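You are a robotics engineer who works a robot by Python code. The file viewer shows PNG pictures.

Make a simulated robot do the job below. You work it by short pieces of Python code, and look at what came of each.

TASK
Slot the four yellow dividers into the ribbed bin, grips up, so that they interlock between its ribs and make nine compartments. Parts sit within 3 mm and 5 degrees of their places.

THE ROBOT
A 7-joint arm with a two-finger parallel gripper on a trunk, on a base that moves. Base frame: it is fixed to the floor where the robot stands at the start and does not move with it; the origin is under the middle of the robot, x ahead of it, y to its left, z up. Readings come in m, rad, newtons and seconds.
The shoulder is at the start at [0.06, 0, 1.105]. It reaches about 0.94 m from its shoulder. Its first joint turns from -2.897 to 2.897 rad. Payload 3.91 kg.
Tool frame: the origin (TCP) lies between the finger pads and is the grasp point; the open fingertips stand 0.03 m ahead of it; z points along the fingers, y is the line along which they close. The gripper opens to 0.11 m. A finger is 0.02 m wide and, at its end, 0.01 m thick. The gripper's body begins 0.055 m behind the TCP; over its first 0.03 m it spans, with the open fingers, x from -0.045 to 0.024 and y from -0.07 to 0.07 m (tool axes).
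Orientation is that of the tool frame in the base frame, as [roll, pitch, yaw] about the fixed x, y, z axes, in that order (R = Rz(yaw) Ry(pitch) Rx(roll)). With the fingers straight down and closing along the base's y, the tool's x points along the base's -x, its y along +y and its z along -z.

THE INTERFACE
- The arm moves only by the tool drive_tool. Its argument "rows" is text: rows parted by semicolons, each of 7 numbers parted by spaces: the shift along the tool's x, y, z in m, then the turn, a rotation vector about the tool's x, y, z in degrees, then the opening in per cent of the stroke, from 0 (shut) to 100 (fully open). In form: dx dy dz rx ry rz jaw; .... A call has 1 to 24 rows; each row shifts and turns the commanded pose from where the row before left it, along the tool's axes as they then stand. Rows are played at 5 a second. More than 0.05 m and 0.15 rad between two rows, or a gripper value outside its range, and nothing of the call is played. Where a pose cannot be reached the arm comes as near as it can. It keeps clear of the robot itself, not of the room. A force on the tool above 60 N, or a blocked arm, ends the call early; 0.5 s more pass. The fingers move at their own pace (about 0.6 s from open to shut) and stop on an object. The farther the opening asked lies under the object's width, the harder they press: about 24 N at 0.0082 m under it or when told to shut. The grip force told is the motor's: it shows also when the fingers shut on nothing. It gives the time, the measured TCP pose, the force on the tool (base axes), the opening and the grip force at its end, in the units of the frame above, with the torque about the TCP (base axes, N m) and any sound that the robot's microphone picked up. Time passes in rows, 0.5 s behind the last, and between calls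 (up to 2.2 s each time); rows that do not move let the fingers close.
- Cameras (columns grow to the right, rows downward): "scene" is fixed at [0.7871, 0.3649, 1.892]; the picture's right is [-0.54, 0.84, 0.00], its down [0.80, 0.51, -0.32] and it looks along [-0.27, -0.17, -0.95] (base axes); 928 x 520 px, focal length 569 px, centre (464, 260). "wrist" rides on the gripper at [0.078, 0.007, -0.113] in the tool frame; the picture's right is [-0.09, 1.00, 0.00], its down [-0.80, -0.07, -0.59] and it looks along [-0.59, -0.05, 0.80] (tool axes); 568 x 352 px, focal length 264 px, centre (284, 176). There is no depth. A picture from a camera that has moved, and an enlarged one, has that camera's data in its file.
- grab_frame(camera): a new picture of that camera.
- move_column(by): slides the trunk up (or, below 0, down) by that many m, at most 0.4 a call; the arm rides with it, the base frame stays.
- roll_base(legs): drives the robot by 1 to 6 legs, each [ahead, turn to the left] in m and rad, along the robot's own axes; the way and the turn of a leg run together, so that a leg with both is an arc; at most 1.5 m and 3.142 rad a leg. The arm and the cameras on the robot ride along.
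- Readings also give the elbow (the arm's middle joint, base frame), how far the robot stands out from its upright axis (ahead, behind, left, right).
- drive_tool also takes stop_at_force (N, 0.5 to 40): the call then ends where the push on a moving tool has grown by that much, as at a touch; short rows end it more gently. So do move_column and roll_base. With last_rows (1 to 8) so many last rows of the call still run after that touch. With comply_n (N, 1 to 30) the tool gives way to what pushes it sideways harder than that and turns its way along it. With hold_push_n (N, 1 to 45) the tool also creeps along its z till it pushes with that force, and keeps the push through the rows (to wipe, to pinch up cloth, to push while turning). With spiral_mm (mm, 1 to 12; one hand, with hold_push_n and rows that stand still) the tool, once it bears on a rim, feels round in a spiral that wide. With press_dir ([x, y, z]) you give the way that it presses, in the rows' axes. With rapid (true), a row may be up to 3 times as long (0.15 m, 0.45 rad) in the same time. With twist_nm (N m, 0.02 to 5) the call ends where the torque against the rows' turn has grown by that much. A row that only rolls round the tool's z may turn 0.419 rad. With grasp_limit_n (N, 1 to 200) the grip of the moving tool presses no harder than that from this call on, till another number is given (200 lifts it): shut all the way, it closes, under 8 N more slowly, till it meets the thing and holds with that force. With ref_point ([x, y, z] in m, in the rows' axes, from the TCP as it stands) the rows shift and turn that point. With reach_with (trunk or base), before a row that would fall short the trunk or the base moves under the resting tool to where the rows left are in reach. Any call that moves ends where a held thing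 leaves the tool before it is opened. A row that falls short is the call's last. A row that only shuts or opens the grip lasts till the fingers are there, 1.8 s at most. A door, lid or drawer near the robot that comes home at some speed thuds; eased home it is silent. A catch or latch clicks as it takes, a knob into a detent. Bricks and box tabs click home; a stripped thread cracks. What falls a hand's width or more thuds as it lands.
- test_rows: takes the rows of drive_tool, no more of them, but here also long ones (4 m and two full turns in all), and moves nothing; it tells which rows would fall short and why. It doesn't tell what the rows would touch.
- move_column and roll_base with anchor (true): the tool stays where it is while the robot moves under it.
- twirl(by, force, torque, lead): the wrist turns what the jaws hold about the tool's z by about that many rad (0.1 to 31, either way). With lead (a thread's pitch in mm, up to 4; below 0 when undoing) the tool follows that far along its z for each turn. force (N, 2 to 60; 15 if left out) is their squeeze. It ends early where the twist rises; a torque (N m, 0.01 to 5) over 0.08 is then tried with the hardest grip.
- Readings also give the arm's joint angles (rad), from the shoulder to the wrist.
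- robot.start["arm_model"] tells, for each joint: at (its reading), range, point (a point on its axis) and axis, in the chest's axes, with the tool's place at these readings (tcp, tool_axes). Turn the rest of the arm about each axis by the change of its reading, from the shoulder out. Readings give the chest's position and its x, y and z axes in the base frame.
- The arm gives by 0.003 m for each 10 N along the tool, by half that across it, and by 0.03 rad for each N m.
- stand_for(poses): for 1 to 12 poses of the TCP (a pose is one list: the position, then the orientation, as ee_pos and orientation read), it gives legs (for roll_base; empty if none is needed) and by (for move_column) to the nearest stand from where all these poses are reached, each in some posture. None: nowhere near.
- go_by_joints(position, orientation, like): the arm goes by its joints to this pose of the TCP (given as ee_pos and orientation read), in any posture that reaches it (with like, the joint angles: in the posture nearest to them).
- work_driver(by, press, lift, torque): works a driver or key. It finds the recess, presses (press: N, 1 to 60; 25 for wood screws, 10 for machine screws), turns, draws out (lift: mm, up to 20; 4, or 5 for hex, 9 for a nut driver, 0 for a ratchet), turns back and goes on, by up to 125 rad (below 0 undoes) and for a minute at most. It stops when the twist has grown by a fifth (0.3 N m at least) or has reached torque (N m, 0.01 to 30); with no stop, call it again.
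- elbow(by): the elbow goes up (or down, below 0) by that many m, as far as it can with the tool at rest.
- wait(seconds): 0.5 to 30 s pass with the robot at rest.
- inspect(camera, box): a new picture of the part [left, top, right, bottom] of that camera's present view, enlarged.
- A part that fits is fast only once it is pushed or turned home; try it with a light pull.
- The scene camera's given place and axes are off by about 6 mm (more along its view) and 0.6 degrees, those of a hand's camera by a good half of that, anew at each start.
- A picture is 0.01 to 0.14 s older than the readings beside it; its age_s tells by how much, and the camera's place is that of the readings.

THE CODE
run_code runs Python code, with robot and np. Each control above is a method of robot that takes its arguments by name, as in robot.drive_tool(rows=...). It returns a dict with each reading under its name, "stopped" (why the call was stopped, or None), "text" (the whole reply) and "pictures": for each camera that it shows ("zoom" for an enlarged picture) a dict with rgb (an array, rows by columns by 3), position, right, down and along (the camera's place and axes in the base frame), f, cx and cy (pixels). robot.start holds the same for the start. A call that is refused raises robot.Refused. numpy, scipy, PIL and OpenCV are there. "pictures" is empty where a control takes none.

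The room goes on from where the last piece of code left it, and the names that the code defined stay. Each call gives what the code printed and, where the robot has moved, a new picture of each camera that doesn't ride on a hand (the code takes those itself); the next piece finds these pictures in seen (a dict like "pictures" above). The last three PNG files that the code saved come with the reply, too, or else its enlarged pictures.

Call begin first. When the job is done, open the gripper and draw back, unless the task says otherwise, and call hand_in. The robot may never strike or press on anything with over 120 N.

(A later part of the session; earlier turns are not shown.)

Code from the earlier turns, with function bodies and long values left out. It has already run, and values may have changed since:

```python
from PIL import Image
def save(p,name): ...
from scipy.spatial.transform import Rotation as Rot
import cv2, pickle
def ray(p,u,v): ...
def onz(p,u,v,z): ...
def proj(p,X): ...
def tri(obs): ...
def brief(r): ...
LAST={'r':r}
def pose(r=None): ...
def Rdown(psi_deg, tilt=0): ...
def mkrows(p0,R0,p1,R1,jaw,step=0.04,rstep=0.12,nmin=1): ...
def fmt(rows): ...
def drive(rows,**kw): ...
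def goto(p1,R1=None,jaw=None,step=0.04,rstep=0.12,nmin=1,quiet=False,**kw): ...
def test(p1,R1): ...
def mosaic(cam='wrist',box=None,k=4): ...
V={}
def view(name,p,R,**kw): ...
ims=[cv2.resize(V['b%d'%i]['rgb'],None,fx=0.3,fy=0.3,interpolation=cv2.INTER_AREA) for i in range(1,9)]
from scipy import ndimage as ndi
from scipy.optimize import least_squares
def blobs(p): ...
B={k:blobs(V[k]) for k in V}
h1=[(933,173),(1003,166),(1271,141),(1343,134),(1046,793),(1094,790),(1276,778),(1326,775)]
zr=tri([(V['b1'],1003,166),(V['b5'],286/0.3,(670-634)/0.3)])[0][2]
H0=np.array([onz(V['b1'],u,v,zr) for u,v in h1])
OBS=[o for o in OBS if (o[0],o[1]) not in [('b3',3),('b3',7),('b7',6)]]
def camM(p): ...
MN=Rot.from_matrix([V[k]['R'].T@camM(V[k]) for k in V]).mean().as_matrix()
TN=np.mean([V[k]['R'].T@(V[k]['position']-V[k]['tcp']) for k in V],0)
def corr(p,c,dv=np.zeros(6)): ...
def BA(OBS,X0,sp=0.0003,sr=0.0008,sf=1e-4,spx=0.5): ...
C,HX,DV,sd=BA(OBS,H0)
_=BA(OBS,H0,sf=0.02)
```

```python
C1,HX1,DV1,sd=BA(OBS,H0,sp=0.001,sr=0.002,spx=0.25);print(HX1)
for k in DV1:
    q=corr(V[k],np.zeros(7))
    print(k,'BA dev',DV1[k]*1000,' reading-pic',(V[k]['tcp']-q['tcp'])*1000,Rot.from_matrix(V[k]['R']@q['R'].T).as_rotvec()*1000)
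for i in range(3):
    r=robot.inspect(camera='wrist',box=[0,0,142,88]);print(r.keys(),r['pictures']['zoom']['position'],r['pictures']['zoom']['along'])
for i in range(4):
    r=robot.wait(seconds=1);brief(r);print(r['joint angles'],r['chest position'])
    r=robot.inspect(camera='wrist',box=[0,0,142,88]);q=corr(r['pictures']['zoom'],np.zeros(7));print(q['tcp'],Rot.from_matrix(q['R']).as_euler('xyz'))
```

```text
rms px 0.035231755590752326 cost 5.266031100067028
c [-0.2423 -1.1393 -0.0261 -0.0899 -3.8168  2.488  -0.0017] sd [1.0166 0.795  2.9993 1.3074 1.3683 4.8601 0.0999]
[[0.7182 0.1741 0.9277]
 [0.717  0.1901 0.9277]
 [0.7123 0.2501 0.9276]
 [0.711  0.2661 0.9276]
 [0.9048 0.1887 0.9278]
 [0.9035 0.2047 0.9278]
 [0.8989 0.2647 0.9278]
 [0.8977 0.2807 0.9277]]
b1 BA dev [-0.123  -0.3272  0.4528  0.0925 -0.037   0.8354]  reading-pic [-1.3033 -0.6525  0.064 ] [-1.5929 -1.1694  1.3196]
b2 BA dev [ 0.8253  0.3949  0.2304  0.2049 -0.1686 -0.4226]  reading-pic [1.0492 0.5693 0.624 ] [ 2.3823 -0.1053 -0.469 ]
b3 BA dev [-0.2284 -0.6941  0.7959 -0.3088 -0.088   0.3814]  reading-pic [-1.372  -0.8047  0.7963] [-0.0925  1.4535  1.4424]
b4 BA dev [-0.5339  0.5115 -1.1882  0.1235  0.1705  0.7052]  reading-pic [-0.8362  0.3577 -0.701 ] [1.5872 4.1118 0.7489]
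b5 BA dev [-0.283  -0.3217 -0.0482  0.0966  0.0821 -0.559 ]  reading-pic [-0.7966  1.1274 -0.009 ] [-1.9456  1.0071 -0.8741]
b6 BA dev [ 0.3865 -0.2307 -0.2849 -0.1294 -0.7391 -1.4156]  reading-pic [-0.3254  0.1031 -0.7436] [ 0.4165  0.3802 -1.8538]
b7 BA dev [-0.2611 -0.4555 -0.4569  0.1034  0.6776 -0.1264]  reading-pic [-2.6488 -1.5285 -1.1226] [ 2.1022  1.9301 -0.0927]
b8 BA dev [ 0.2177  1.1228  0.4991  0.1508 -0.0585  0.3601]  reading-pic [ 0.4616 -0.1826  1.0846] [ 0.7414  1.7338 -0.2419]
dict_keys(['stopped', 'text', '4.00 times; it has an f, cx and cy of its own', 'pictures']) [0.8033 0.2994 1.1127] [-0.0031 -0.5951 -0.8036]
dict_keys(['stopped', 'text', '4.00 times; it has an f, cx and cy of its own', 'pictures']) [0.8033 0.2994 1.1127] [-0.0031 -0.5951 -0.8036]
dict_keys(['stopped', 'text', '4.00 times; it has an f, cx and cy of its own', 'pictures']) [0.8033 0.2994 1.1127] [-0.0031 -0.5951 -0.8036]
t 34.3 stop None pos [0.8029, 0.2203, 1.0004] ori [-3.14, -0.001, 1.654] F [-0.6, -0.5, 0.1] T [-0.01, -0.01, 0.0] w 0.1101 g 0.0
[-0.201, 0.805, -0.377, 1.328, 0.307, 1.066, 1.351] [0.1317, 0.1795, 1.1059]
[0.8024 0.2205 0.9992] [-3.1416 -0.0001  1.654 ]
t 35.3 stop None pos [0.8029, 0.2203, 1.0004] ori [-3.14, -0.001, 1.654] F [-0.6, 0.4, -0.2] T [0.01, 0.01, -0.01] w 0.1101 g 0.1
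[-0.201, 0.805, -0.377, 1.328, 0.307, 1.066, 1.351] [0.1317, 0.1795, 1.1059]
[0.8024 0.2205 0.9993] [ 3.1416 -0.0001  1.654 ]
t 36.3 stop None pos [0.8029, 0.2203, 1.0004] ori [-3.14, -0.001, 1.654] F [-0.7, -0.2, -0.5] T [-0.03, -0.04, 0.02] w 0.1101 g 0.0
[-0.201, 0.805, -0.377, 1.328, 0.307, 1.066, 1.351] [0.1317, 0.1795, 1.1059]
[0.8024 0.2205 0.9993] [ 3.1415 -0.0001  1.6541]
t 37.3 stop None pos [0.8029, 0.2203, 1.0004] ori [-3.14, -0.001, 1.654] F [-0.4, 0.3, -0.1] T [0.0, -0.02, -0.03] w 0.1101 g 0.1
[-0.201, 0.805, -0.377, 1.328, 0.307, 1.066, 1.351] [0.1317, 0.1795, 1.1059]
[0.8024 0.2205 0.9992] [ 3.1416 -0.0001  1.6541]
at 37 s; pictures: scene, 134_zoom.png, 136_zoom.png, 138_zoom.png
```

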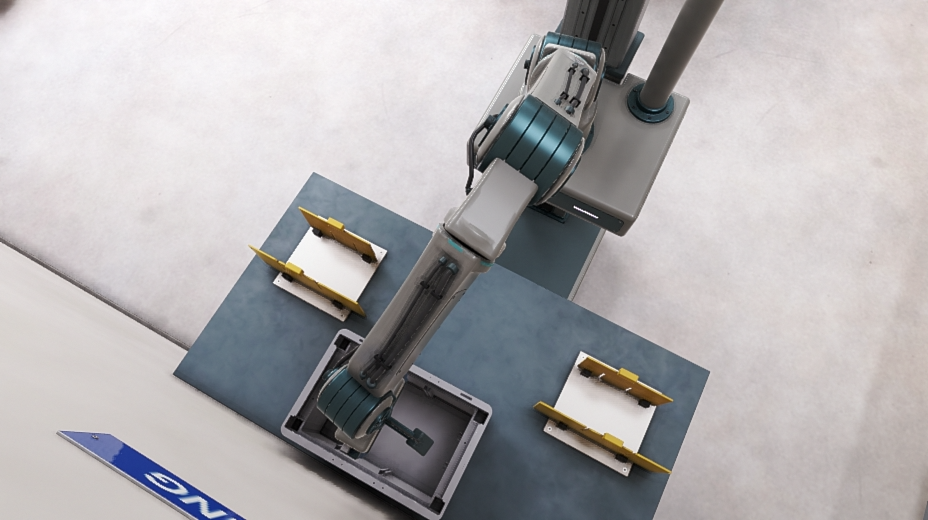

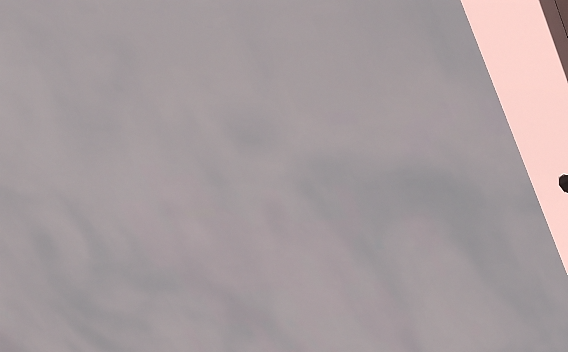

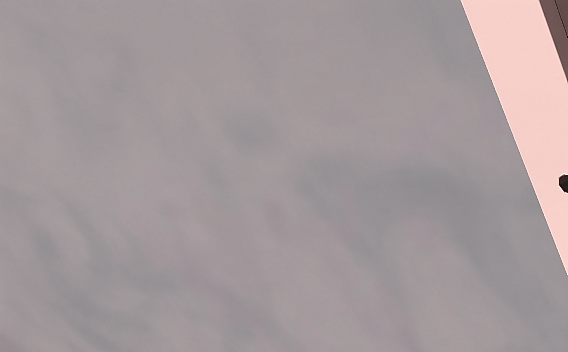

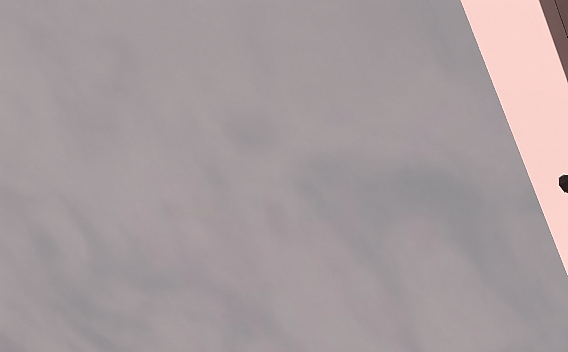

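```python
C,HX,DV,sd=BA(OBS,H0,sp=0.0006,sr=0.0007,spx=0.15);print(HX)
PC={k:corr(V[k],C,DV[k]) for k in DV}
BC=HX.mean(0);e=(HX[3]+HX[7]-HX[0]-HX[4]);BY=np.degrees(np.arctan2(-e[0],e[1]));print(BC,BY)
RB=Rot.from_euler('z',BY,degrees=True).as_matrix()
BO=np.array([BC[0],BC[1],0])
def tob(X): return (np.asarray(X)-BO)@RB
def fromb(x): return np.asarray(x)@RB.T+BO
print(tob(HX))
def crop(p,box,k=3,name=None,pts=None,grid=20):
    l,t,r_,b=box
    im=cv2.resize(p['rgb'][t:b,l:r_],None,fx=k,fy=k,interpolation=cv2.INTER_CUBIC).copy()
    for x in range((l//grid+1)*grid,r_,grid):
        cv2.line(im,(int((x-l)*k),0),(int((x-l)*k),8),(0,255,0),1)
        if x%(grid*2)==0: cv2.putText(im,str(x),(int((x-l)*k)-15,20),0,0.4,(0,255,0),1)
    for y in range((t//grid+1)*grid,b,grid):
        cv2.line(im,(0,int((y-t)*k)),(8,int((y-t)*k)),(0,255,0),1)
        if y%(grid*2)==0: cv2.putText(im,str(y),(10,int((y-t)*k)+4),0,0.4,(0,255,0),1)
    if pts is not None:
        for u,v in pts: cv2.circle(im,(int((u-l)*k),int((v-t)*k)),2,(0,255,255),-1)
    if name: Image.fromarray(im).save(name)
    return im
crop(V['b4'],[1040,570,1400,850],3,'c1.png');crop(V['b2'],[1300,520,1660,850],3,'c2.png');crop(V['b5'],[940,560,1380,850],3,'c3.png')
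```

```text
rms px 0.03965775248877059 cost 16.816871638464757
c [-0.2544 -0.9485 -0.0758 -0.127  -3.8966  4.1045 -0.004 ] sd [0.6223 0.5875 2.9979 0.6198 0.6363 3.8853 0.0998]
[[0.7182 0.1743 0.9278]
 [0.717  0.1903 0.9278]
 [0.7124 0.2503 0.9277]
 [0.7111 0.2663 0.9277]
 [0.9048 0.1885 0.9278]
 [0.9035 0.2045 0.9278]
 [0.8989 0.2645 0.9278]
 [0.8978 0.2805 0.9277]]
[0.808  0.2274 0.9278] 4.357058471214385
[[-0.0935 -0.0461  0.9278]
 [-0.0936 -0.0301  0.9278]
 [-0.0936  0.0301  0.9277]
 [-0.0936  0.0461  0.9277]
 [ 0.0936 -0.0461  0.9278]
 [ 0.0935 -0.0301  0.9278]
 [ 0.0935  0.0301  0.9278]
 [ 0.0936  0.0461  0.9277]]
at 37 s; pictures: c1.png, c2.png, c3.png
```

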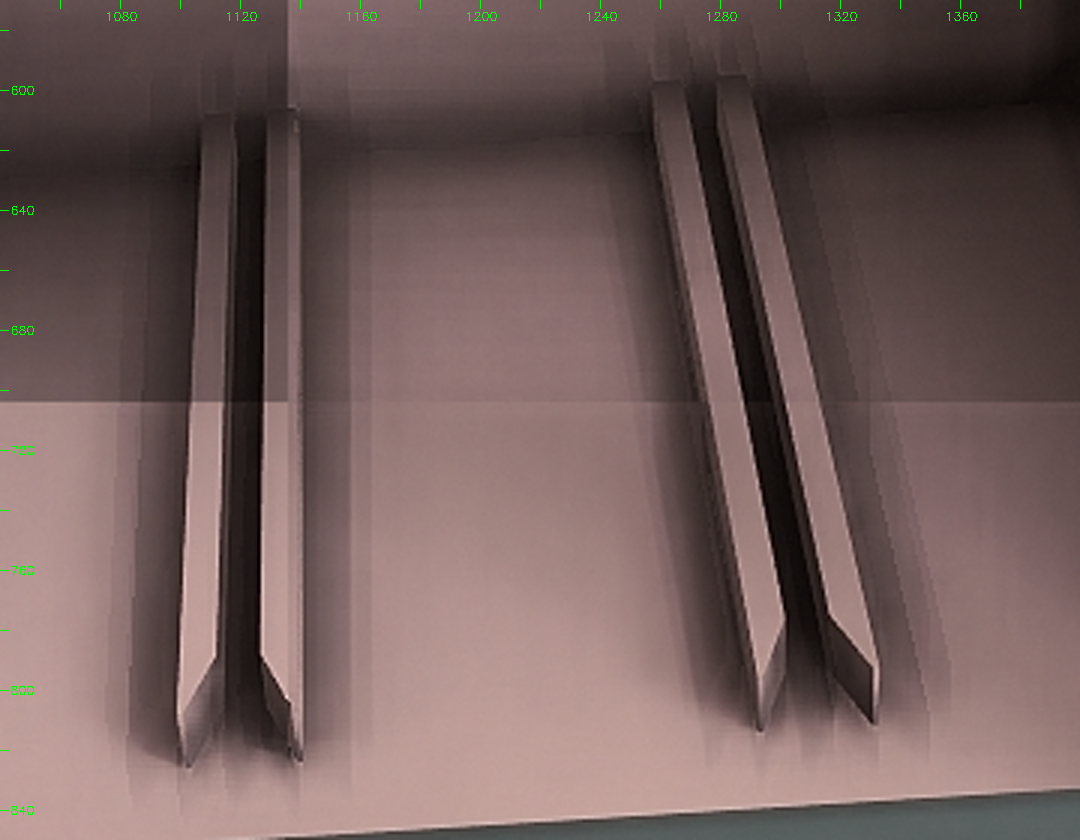

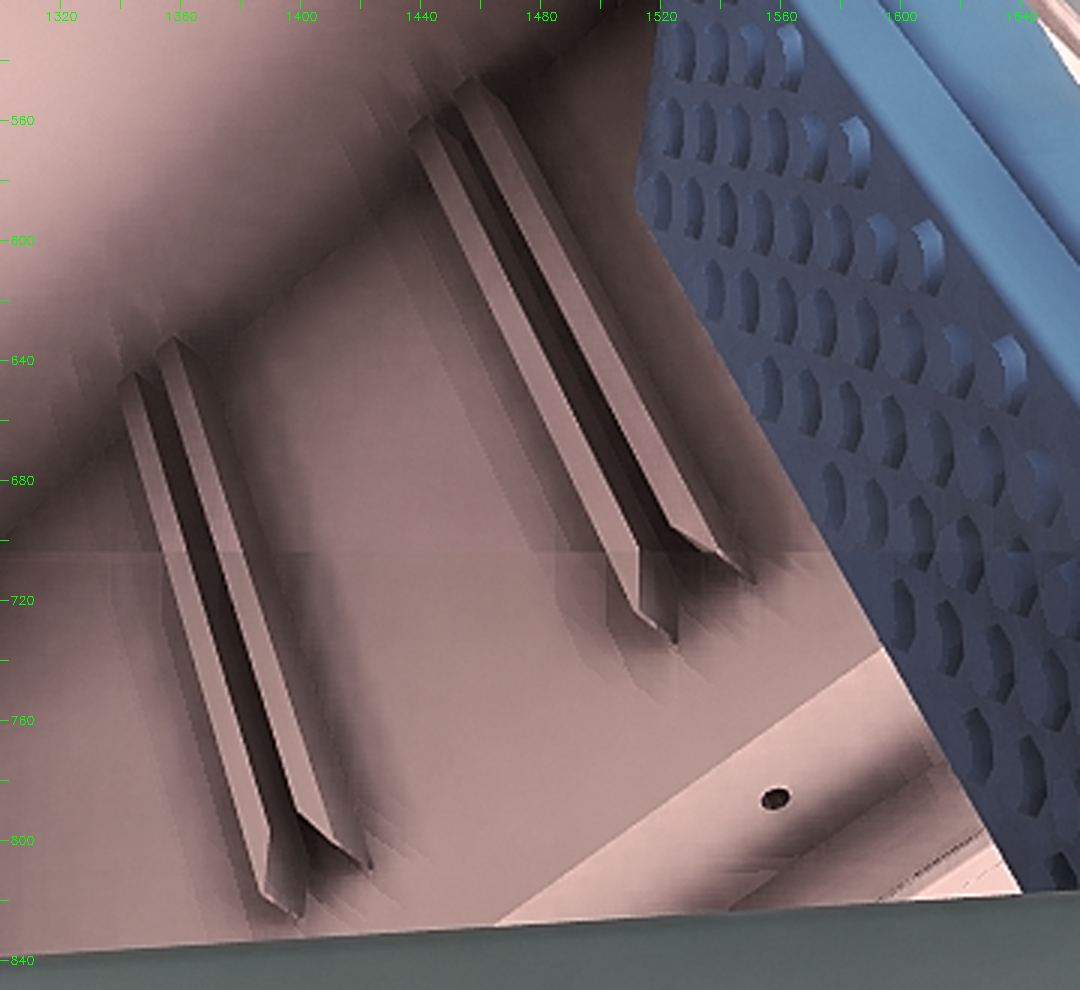

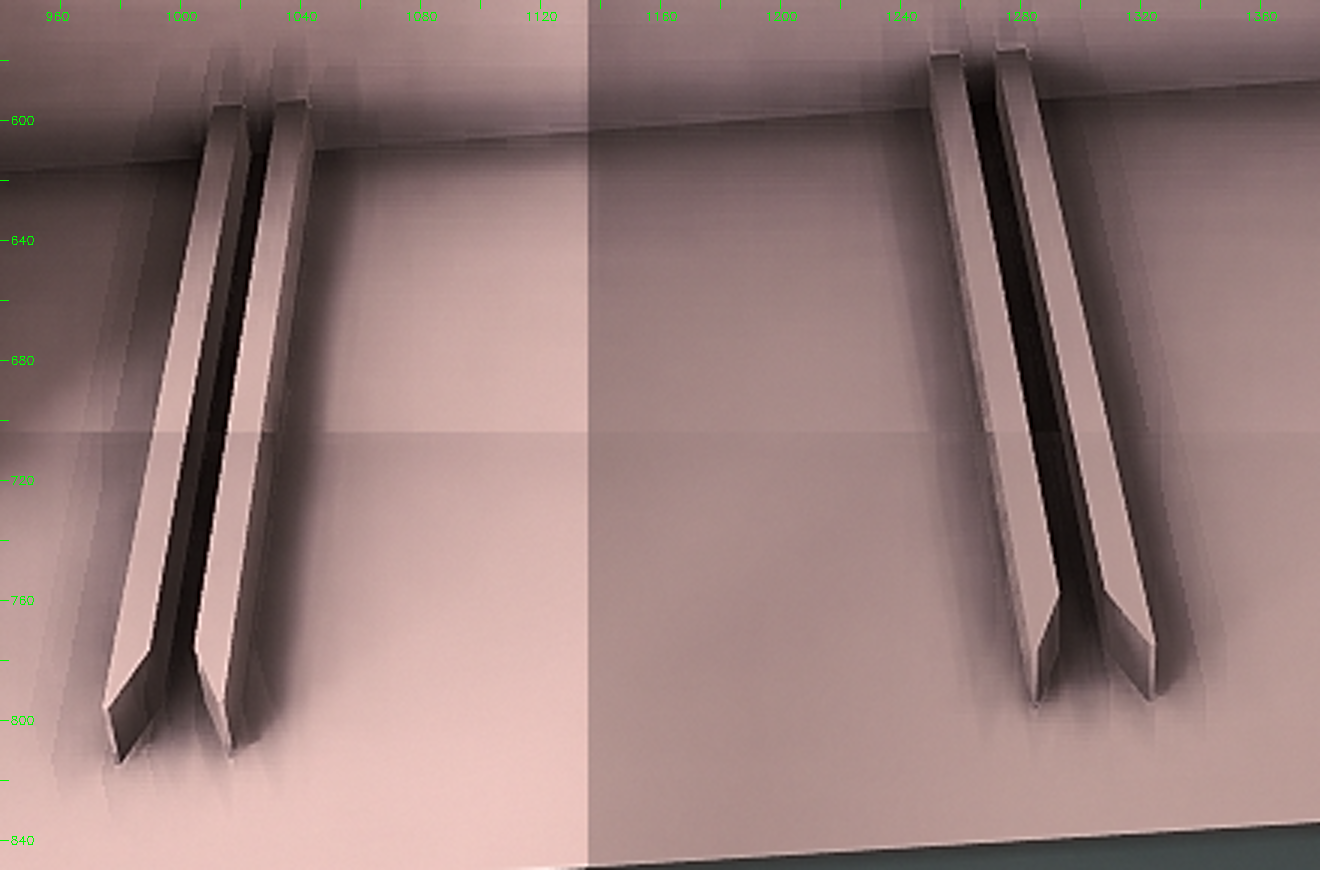

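```python
def cp(off,k,u,v): return off[0]+u/k,off[1]+v/k
o4=(1040,570);o2=(1300,520)
for n,a,b in [('far in L',(216,656),(269,832)),('far in R',(262,653),(298,812)),('far tip L',(179,713),(261,888)),('far wall L',(188,768),(299,918)),('far wall R',(302,762),(371,868)),
  ('near in L',(785,620),(639,546)),('near in R',(829,616),(670,525)),('near tip L',(757,676),(637,610)),('near wall L',(761,731),(676,642)),('near wall R',(876,724),(755,581)),('near bot Lin',(681,80),(430,117)),('near bot Rout',(746,75),(475,78))]:
    X,e=tri([(PC['b4'],*cp(o4,3,*a)),(PC['b2'],*cp(o2,3,*b))]);print(n,np.round(tob(X)*1000,1),e)
o5=(940,560)
crop(V['b1'],[980,500,1320,720],4,'c1.png');crop(V['b6'],[1160,460,1460,820],3,'c2.png');crop(V['b8'],[1000,540,1360,850],3,'c3.png')
```

```text
far in L [ 22.2 114.6 885.2] [array([ 0. , -0.5]), array([0.2, 0.4])]
far in R [ 17.8 114.6 885.4] [array([ 0. , -0.2]), array([0.1, 0.1])]
far tip L [ 25.6 115.3 891.9] [array([ 0.1, -1.3]), array([0.6, 0.9])]
far wall L [ 25.4 121.3 893.1] [array([ 0.1, -1.3]), array([0.5, 0.9])]
far wall R [ 14.5 121.3 893.4] [array([ 0.1, -0.9]), array([0.4, 0.7])]
near in L [-32.  115.1 884.4] [array([ 0. , -1.4]), array([0.7, 1. ])]
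near in R [-36.1 114.9 884.7] [array([ 0. , -0.7]), array([0.4, 0.5])]
near tip L [-28.5 115.6 891.8] [array([ 0. , -0.6]), array([0.3, 0.4])]
near wall L [-28.7 121.7 892.8] [array([ 0. , -0.6]), array([0.3, 0.4])]
near wall R [-39.5 121.4 892.9] [array([ 0., -1.]), array([0.5, 0.7])]
near bot Lin [-31.6 115.7 784.8] [array([0. , 0.2]), array([-0.1, -0.1])]
near bot Rout [-39.4 115.8 784.8] [array([0. , 0.2]), array([-0.1, -0.1])]
at 37 s; pictures: c1.png, c2.png, c3.png
```

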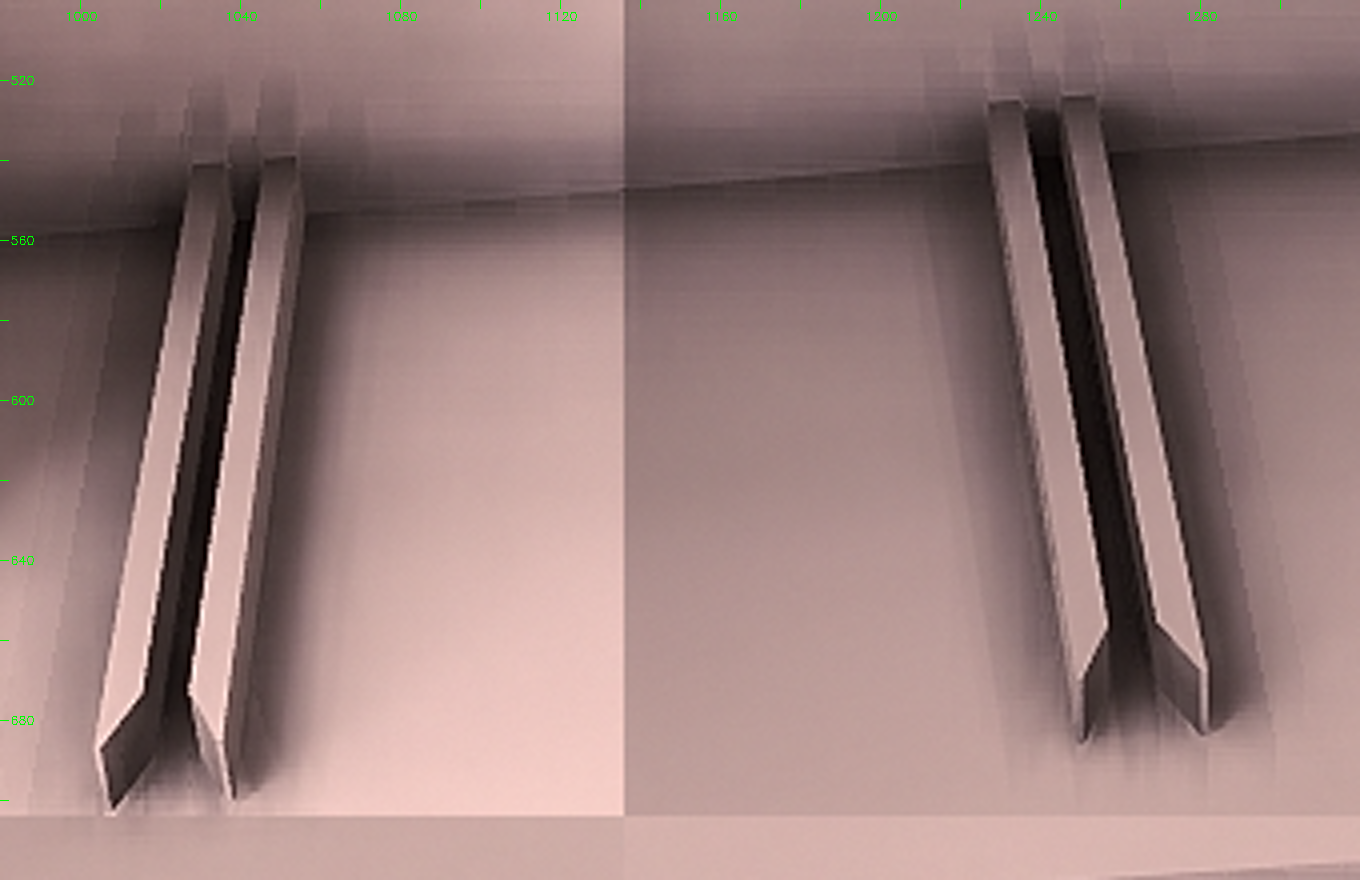

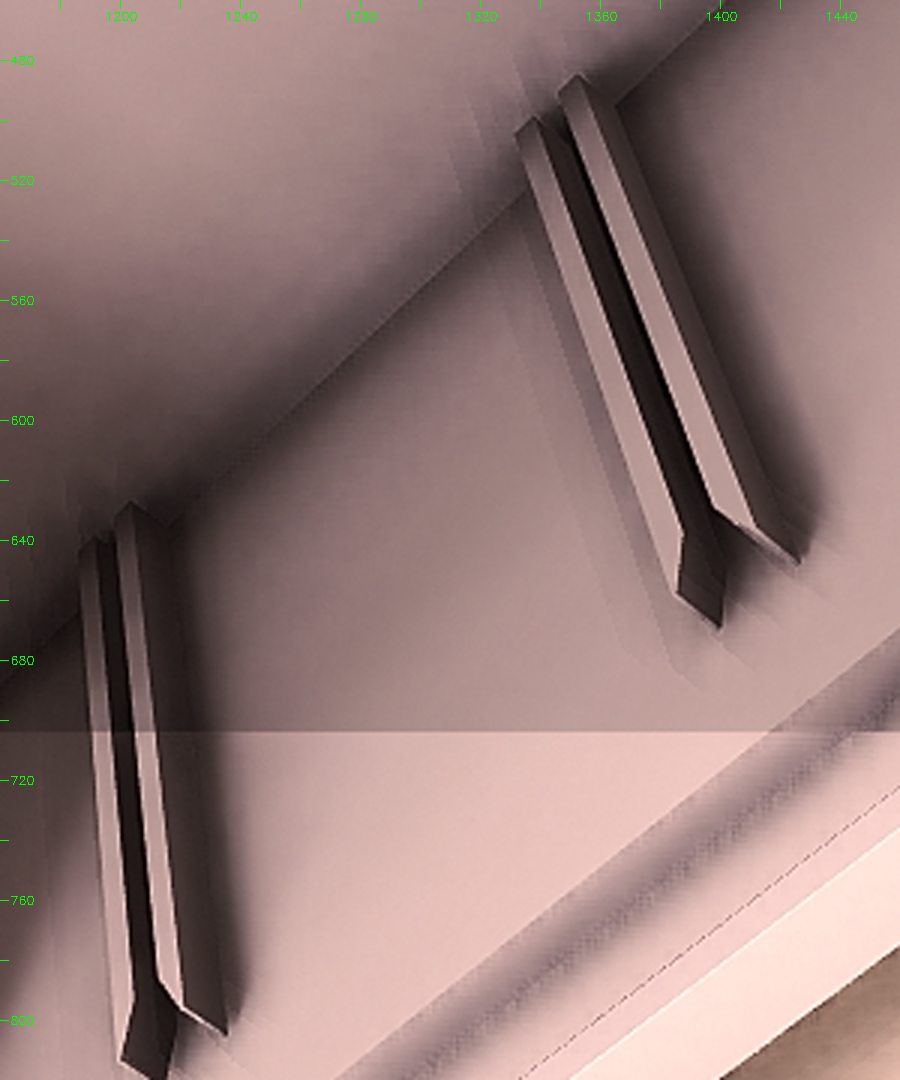

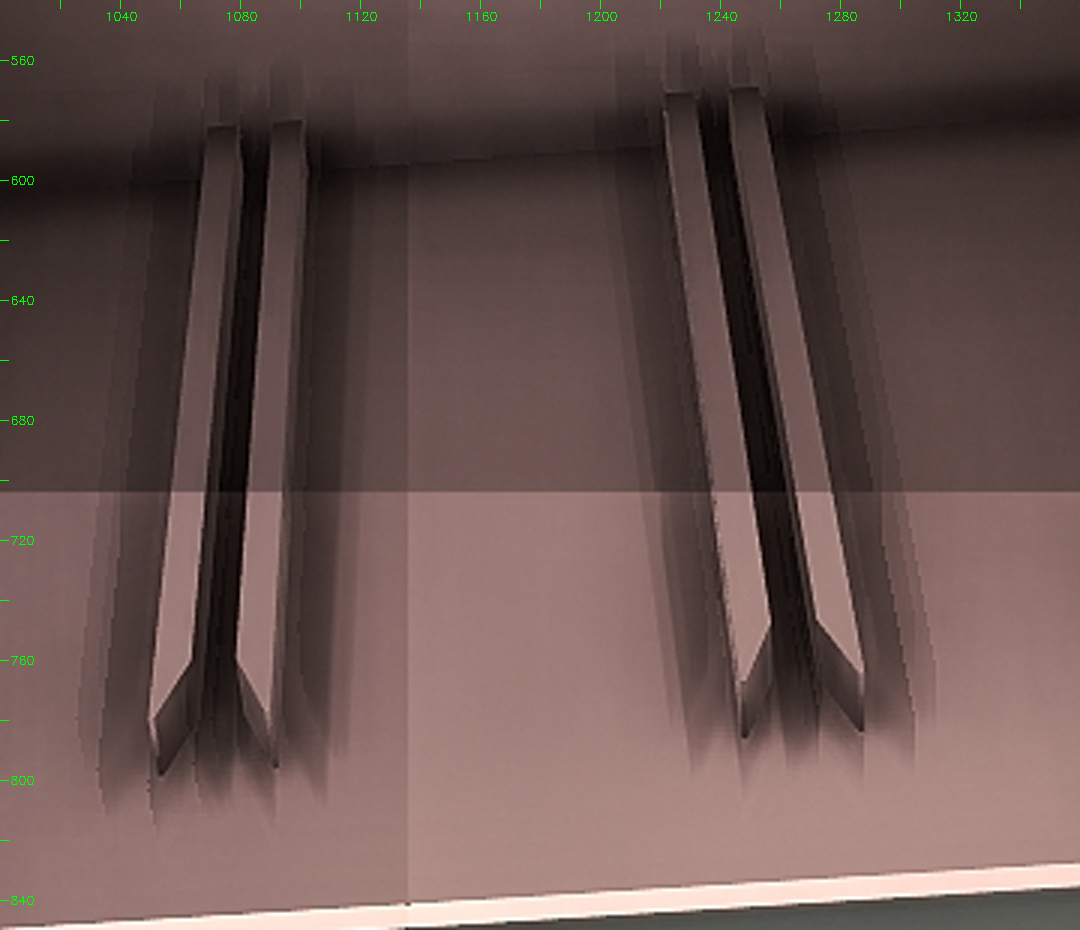

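```python
o1=(980,500);o6=(1160,460);o8=(1000,540)
for n,a,b,c in [('L in',(143,692),(151,650),(133,998)),('L in',(189,690),(195,647),(159,980)),('R in',(1107,625),(1059,593),(683,532)),('R in',(1155,622),(1104,590),(713,507)),('R wall',(1084,742),(1036,707),(720,627)),('R wall',(1206,734),(1152,701),(800,562)),('R bot',(1021,100),(960,53),(535,117)),('L bot',(224,163),(242,103),(97,537))]:
    X,e=tri([(PC['b1'],*cp(o1,4,*a)),(PC['b5'],*cp(o5,3,*b)),(PC['b6'],*cp(o6,3,*c))]);print(n,np.round(tob(X)*1000,1),e)
def onplane(p,u,v,P0,n):
    o,d=ray(p,u,v);return o+d*((P0-o)@n)/(d@n)
for a in [(192,660),(236,657),(770,622),(816,619),(160,776),(276,768),(745,738),(862,731)]:
    print(np.round(1000*tob(onplane(PC['b8'],*cp(o8,3,*a),fromb([0,-0.1155,0]),RB[:,1])),1))
for a in [(216,656),(262,653),(785,620),(829,616)]:
    print(np.round(1000*tob(onplane(PC['b4'],*cp(o4,3,*a),fromb([0,0.1155,0]),RB[:,1])),1))
crop(V['b4'],[640,0,1700,560],1.3,'c1.png',grid=50);crop(V['b8'],[640,0,1700,600],1.3,'c2.png',grid=50)
```

```text
L in [ 73.7 -56.9 885.5] [array([0.2, 0.2]), array([-0.1, -0.4]), array([-0. ,  0.1])]
L in [ 74.  -52.9 885.4] [array([0.2, 0.3]), array([-0.4,  0.2]), array([-0.2, -0.4])]
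R in [ 74.2  27.9 884.8] [array([ 0.2, -0.1]), array([-0.2, -0.2]), array([0.1, 0.2])]
R in [ 74.2  32.1 884.9] [array([ 0.1, -0.1]), array([-0.1,  0. ]), array([0.1, 0.1])]
R wall [ 80.9  25.  892.8] [array([-0. ,  0.1]), array([ 0.1, -0.3]), array([0. , 0.1])]
R wall [ 81.2  35.7 892.6] [array([0.1, 0.2]), array([ 0. , -0.5]), array([-0. ,  0.2])]
R bot [ 74.   27.9 786.2] [array([0. , 0.3]), array([-0.1,  0.2]), array([-0.3, -0.5])]
L bot [ 74.6 -57.5 785.3] [array([0.1, 0.3]), array([-0.2,  0.5]), array([-0.4, -0.7])]
[ -36.2 -115.5  883.9]
[ -32.  -115.5  883.9]
[  18.  -115.5  883.9]
[  22.2 -115.5  883.9]
[ -38.2 -115.5  900. ]
[ -27.7 -115.5  899.9]
[  14.3 -115.5  899.9]
[  24.7 -115.5  900. ]
[ 22.3 115.5 884.5]
[ 17.9 115.5 884.5]
[-32.  115.5 884.5]
[-36.1 115.5 884.4]
at 37 s; pictures: c1.png, c2.png
```

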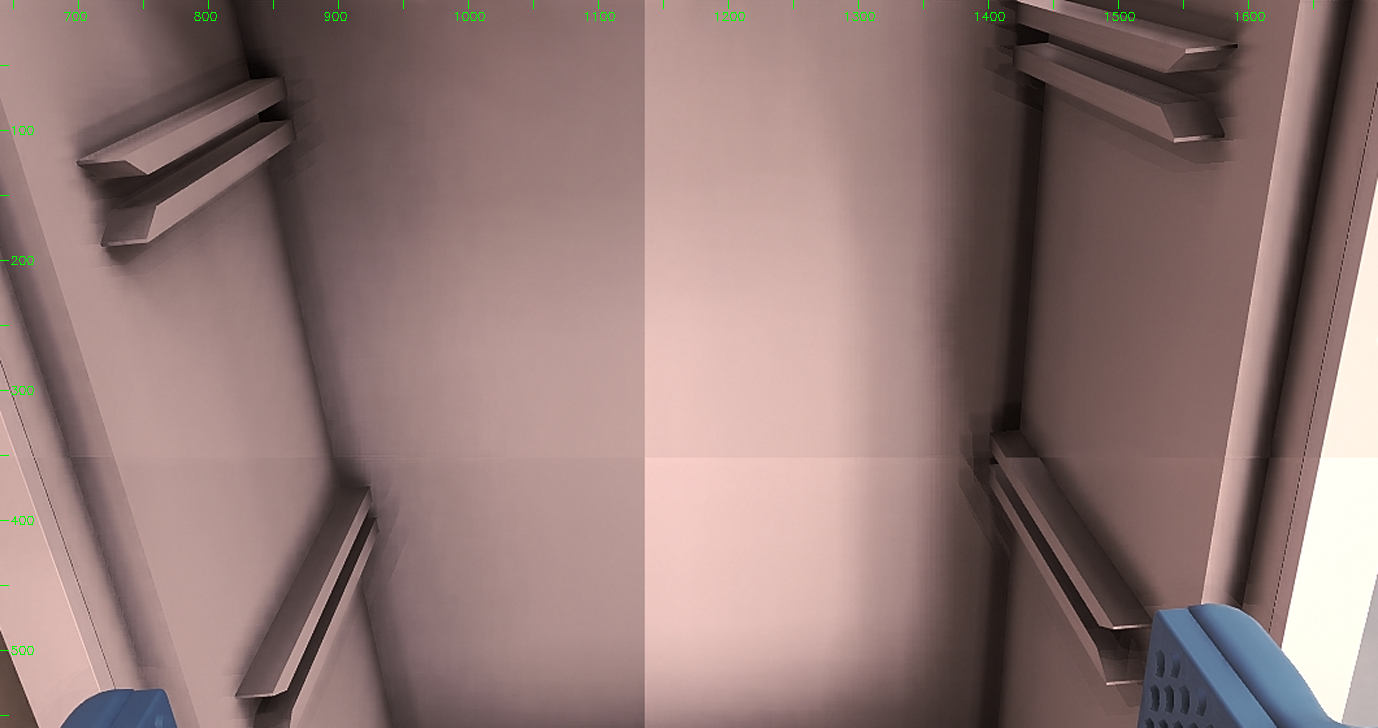

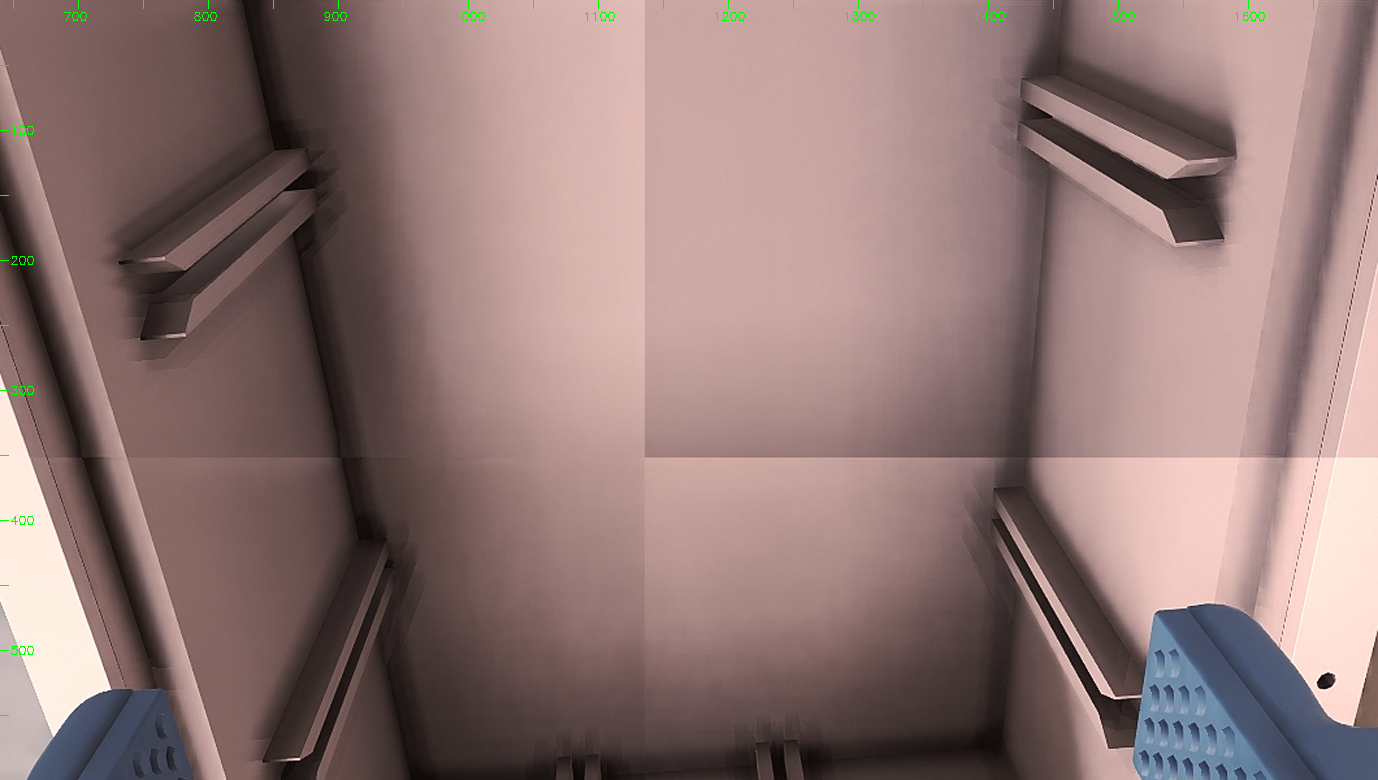

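```python
for a in [(ofs,k_,uv,x) for ofs,k_,uv,x in [('b4',1.3,(1167,71),-0.0745),('b4',1.3,(1163,102),-0.0745),('b4',1.3,(1101,627),-0.0745),('b8',1.3,(185,270),-0.0745),('b8',1.3,(191,297),-0.0745),('b8',1.3,(316,757),-0.0745)]]:
    print(np.round(1000*tob(onplane(PC[a[0]],*cp((640,0),1.3,*a[2]),fromb([a[3],0,0]),RB[:,0])),1))
goto([0.75,0.25,1.06],Rdown(-60))
view('l1',[0.56,0.50,1.04],Rdown(-20))
view('l2',[0.52,0.54,1.02],Rdown(4.7))
view('l3',[0.58,0.46,1.03],Rdown(70))
goto([0.58,0.2,1.06],Rdown(30))
view('r1',[0.59,-0.09,1.04],Rdown(30))
view('r2',[0.57,-0.06,1.02],Rdown(4.7))
view('r3',[0.61,0.01,1.03],Rdown(-60))
ims=[cv2.resize(V[k]['rgb'],None,fx=0.33,fy=0.33,interpolation=cv2.INTER_AREA) for k in ['l1','r1','l2','r2','l3','r3']]
Image.fromarray(np.vstack([np.hstack(ims[i:i+2]) for i in range(0,6,2)])).save('o.png')
```

```text
[-74.5 -57.4 884.6]
[-74.5 -53.5 884.5]
[-74.5  28.4 884.6]
[-74.5  32.1 883.9]
[-74.5  28.3 884.5]
[-74.5 -55.5 882.2]
at [0.7496 0.2501 1.0613] err mm [-0.4  0.1  1.3] rot err deg [-0.02 -0.31 -0.14] F [0.0, 0.3, -0.2] w 0.1101 trunk [-0.55, 0.06]
at [0.5598 0.5004 1.0407] err mm [-0.2  0.4  0.7] rot err deg [ 0.05 -0.14 -0.32] F [0.8, -0.2, 0.4] w 0.1101 trunk [-0.55, 0.06]
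t 41.7 stop None pos [0.5595, 0.5006, 1.0408] ori [3.14, 0.0, 2.785] F [-0.2, -0.1, -1.1] T [-0.01, 0.01, -0.01] w 0.1101 g 0.1
at [0.5204 0.5395 1.018 ] err mm [ 0.4 -0.5 -2. ] rot err deg [-0.15 -0.01  0.15] F [0.2, -0.4, -0.7] w 0.1101 trunk [-0.55, 0.06]
t 44.4 stop None pos [0.5205, 0.5397, 1.0179] ori [-3.139, 0.0, -3.057] F [0.5, -0.2, -0.4] T [0.01, 0.01, -0.01] w 0.1101 g 0.0
at [0.5797 0.4606 1.0287] err mm [-0.3  0.6 -1.3] rot err deg [0.02 0.21 0.05] F [0.1, -0.3, -0.1] w 0.1101 trunk [-0.55, 0.06]
t 47.8 stop None pos [0.58, 0.4604, 1.0286] ori [3.135, -0.001, -1.917] F [-0.2, 0.1, 0.8] T [0.02, 0.01, 0.01] w 0.1101 g 0.0
at [0.5816 0.2013 1.0605] err mm [1.6 1.3 0.5] rot err deg [-0.04 -0.35 -0.17] F [-0.2, -0.4, -0.4] w 0.1101 trunk [-0.55, 0.06]
at [ 0.59   -0.093   1.0432] err mm [ 0.  -3.   3.2] rot err deg [-0.   -0.07  0.23] F [0.9, 0.0, -0.5] w 0.1101 trunk [-0.55, 0.06]
t 52.5 stop None pos [0.5901, -0.0926, 1.0431] ori [-3.14, 0.001, -2.614] F [-0.5, -0.2, -0.2] T [0.01, -0.02, 0.02] w 0.1101 g 0.2
at [ 0.5699 -0.061   1.0184] err mm [-0.1 -1.  -1.6] rot err deg [0.03 0.06 0.15] F [-1.1, 0.2, -0.2] w 0.1101 trunk [-0.55, 0.06]
t 54.6 stop None pos [0.5703, -0.0613, 1.0186] ori [-3.141, -0.003, -3.056] F [0.3, 0.3, 0.5] T [0.02, -0.01, 0.03] w 0.1101 g 0.1
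at [0.6104 0.0127 1.0304] err mm [0.4 2.7 0.4] rot err deg [-0.2   0.12 -0.42] F [-0.8, 0.4, -1.0] w 0.1101 trunk [-0.55, 0.06]
t 57.7 stop None pos [0.6102, 0.0127, 1.0304] ori [-3.138, -0.001, 2.089] F [-0.4, -0.5, 0.3] T [0.01, 0.01, -0.01] w 0.1101 g 0.1
at 58 s; pictures: scene, o.png
```

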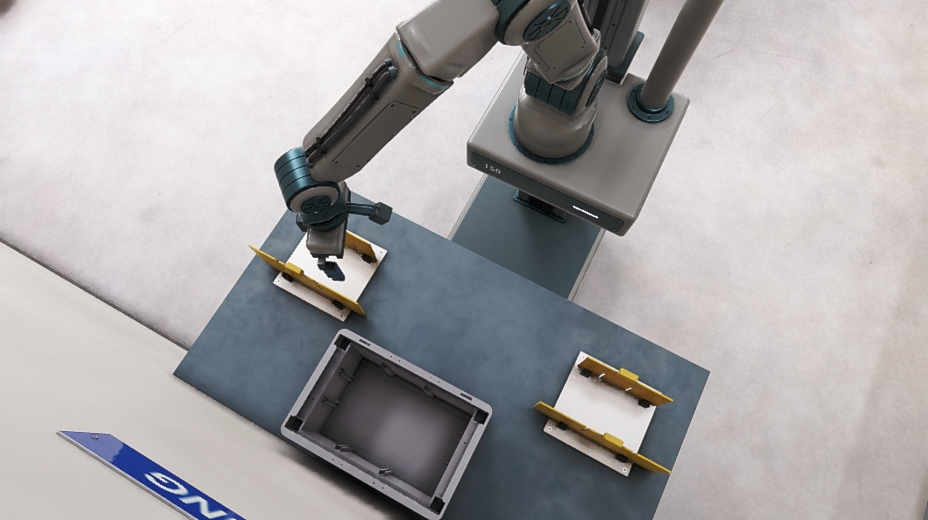

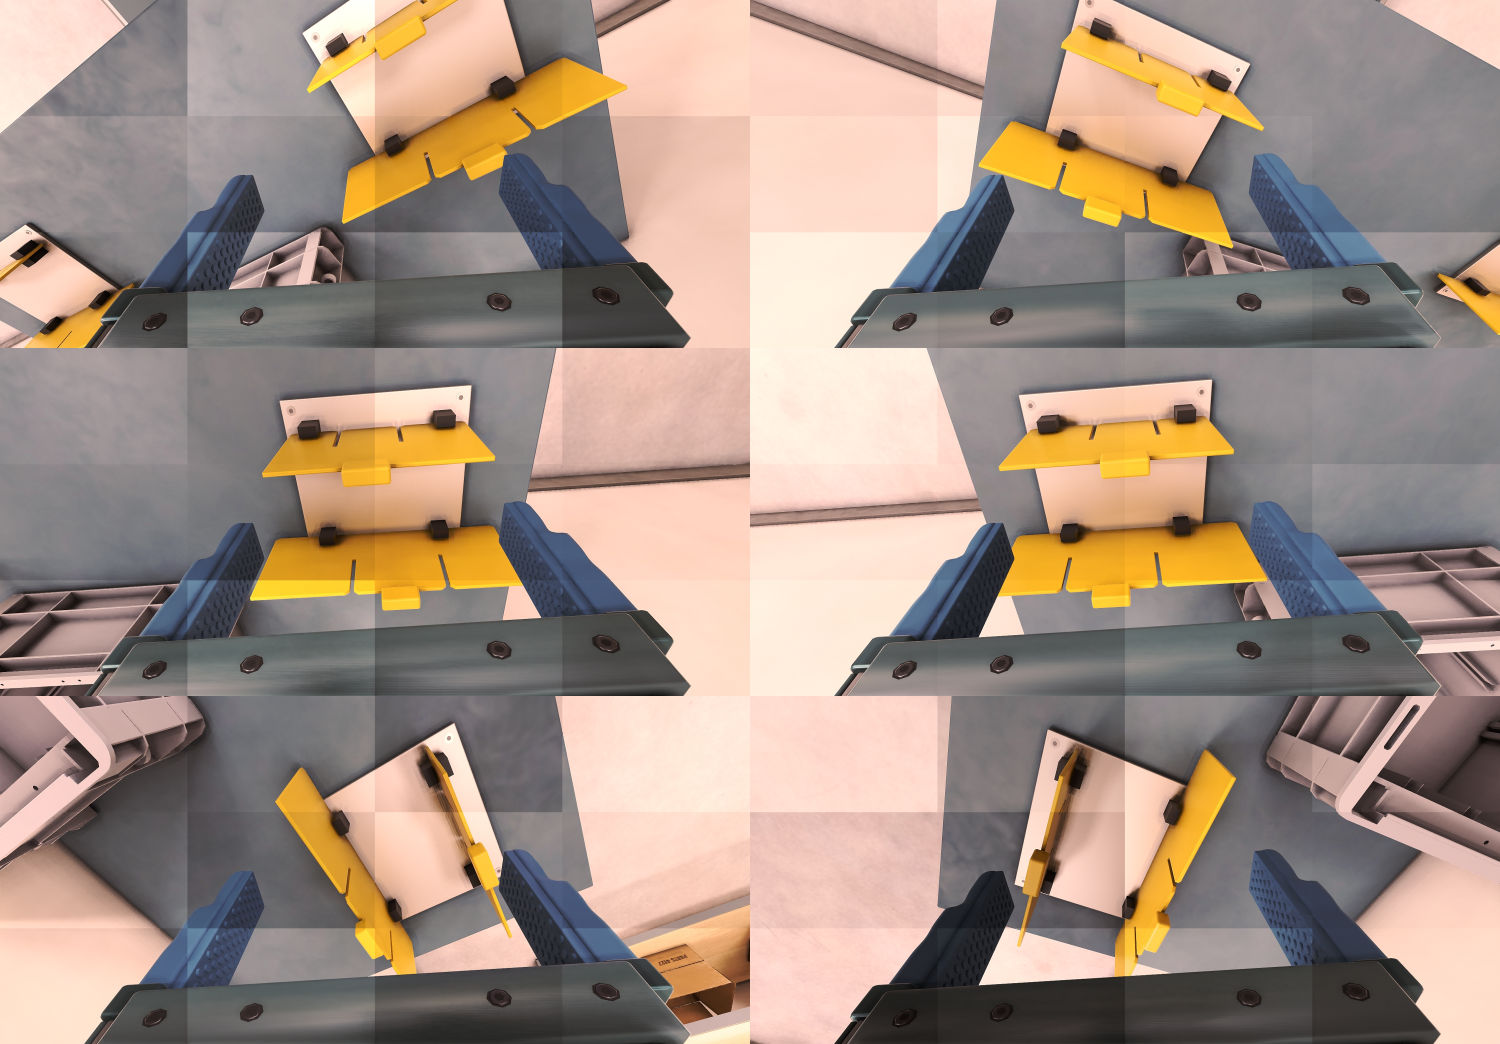

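```python
pickle.dump(V,open('V.pkl','wb'))
for k in ['l1','r1','l2','r2','l3','r3']: PC[k]=corr(V[k],C)
crop(V['r1'],[660,0,1620,780],1.5,'c1.png',grid=50);crop(V['r2'],[700,60,1620,820],1.5,'c2.png',grid=50);crop(V['r3'],[740,60,1540,860],1.5,'c3.png',grid=50)
```

```text
at 58 s; pictures: c1.png, c2.png, c3.png
```

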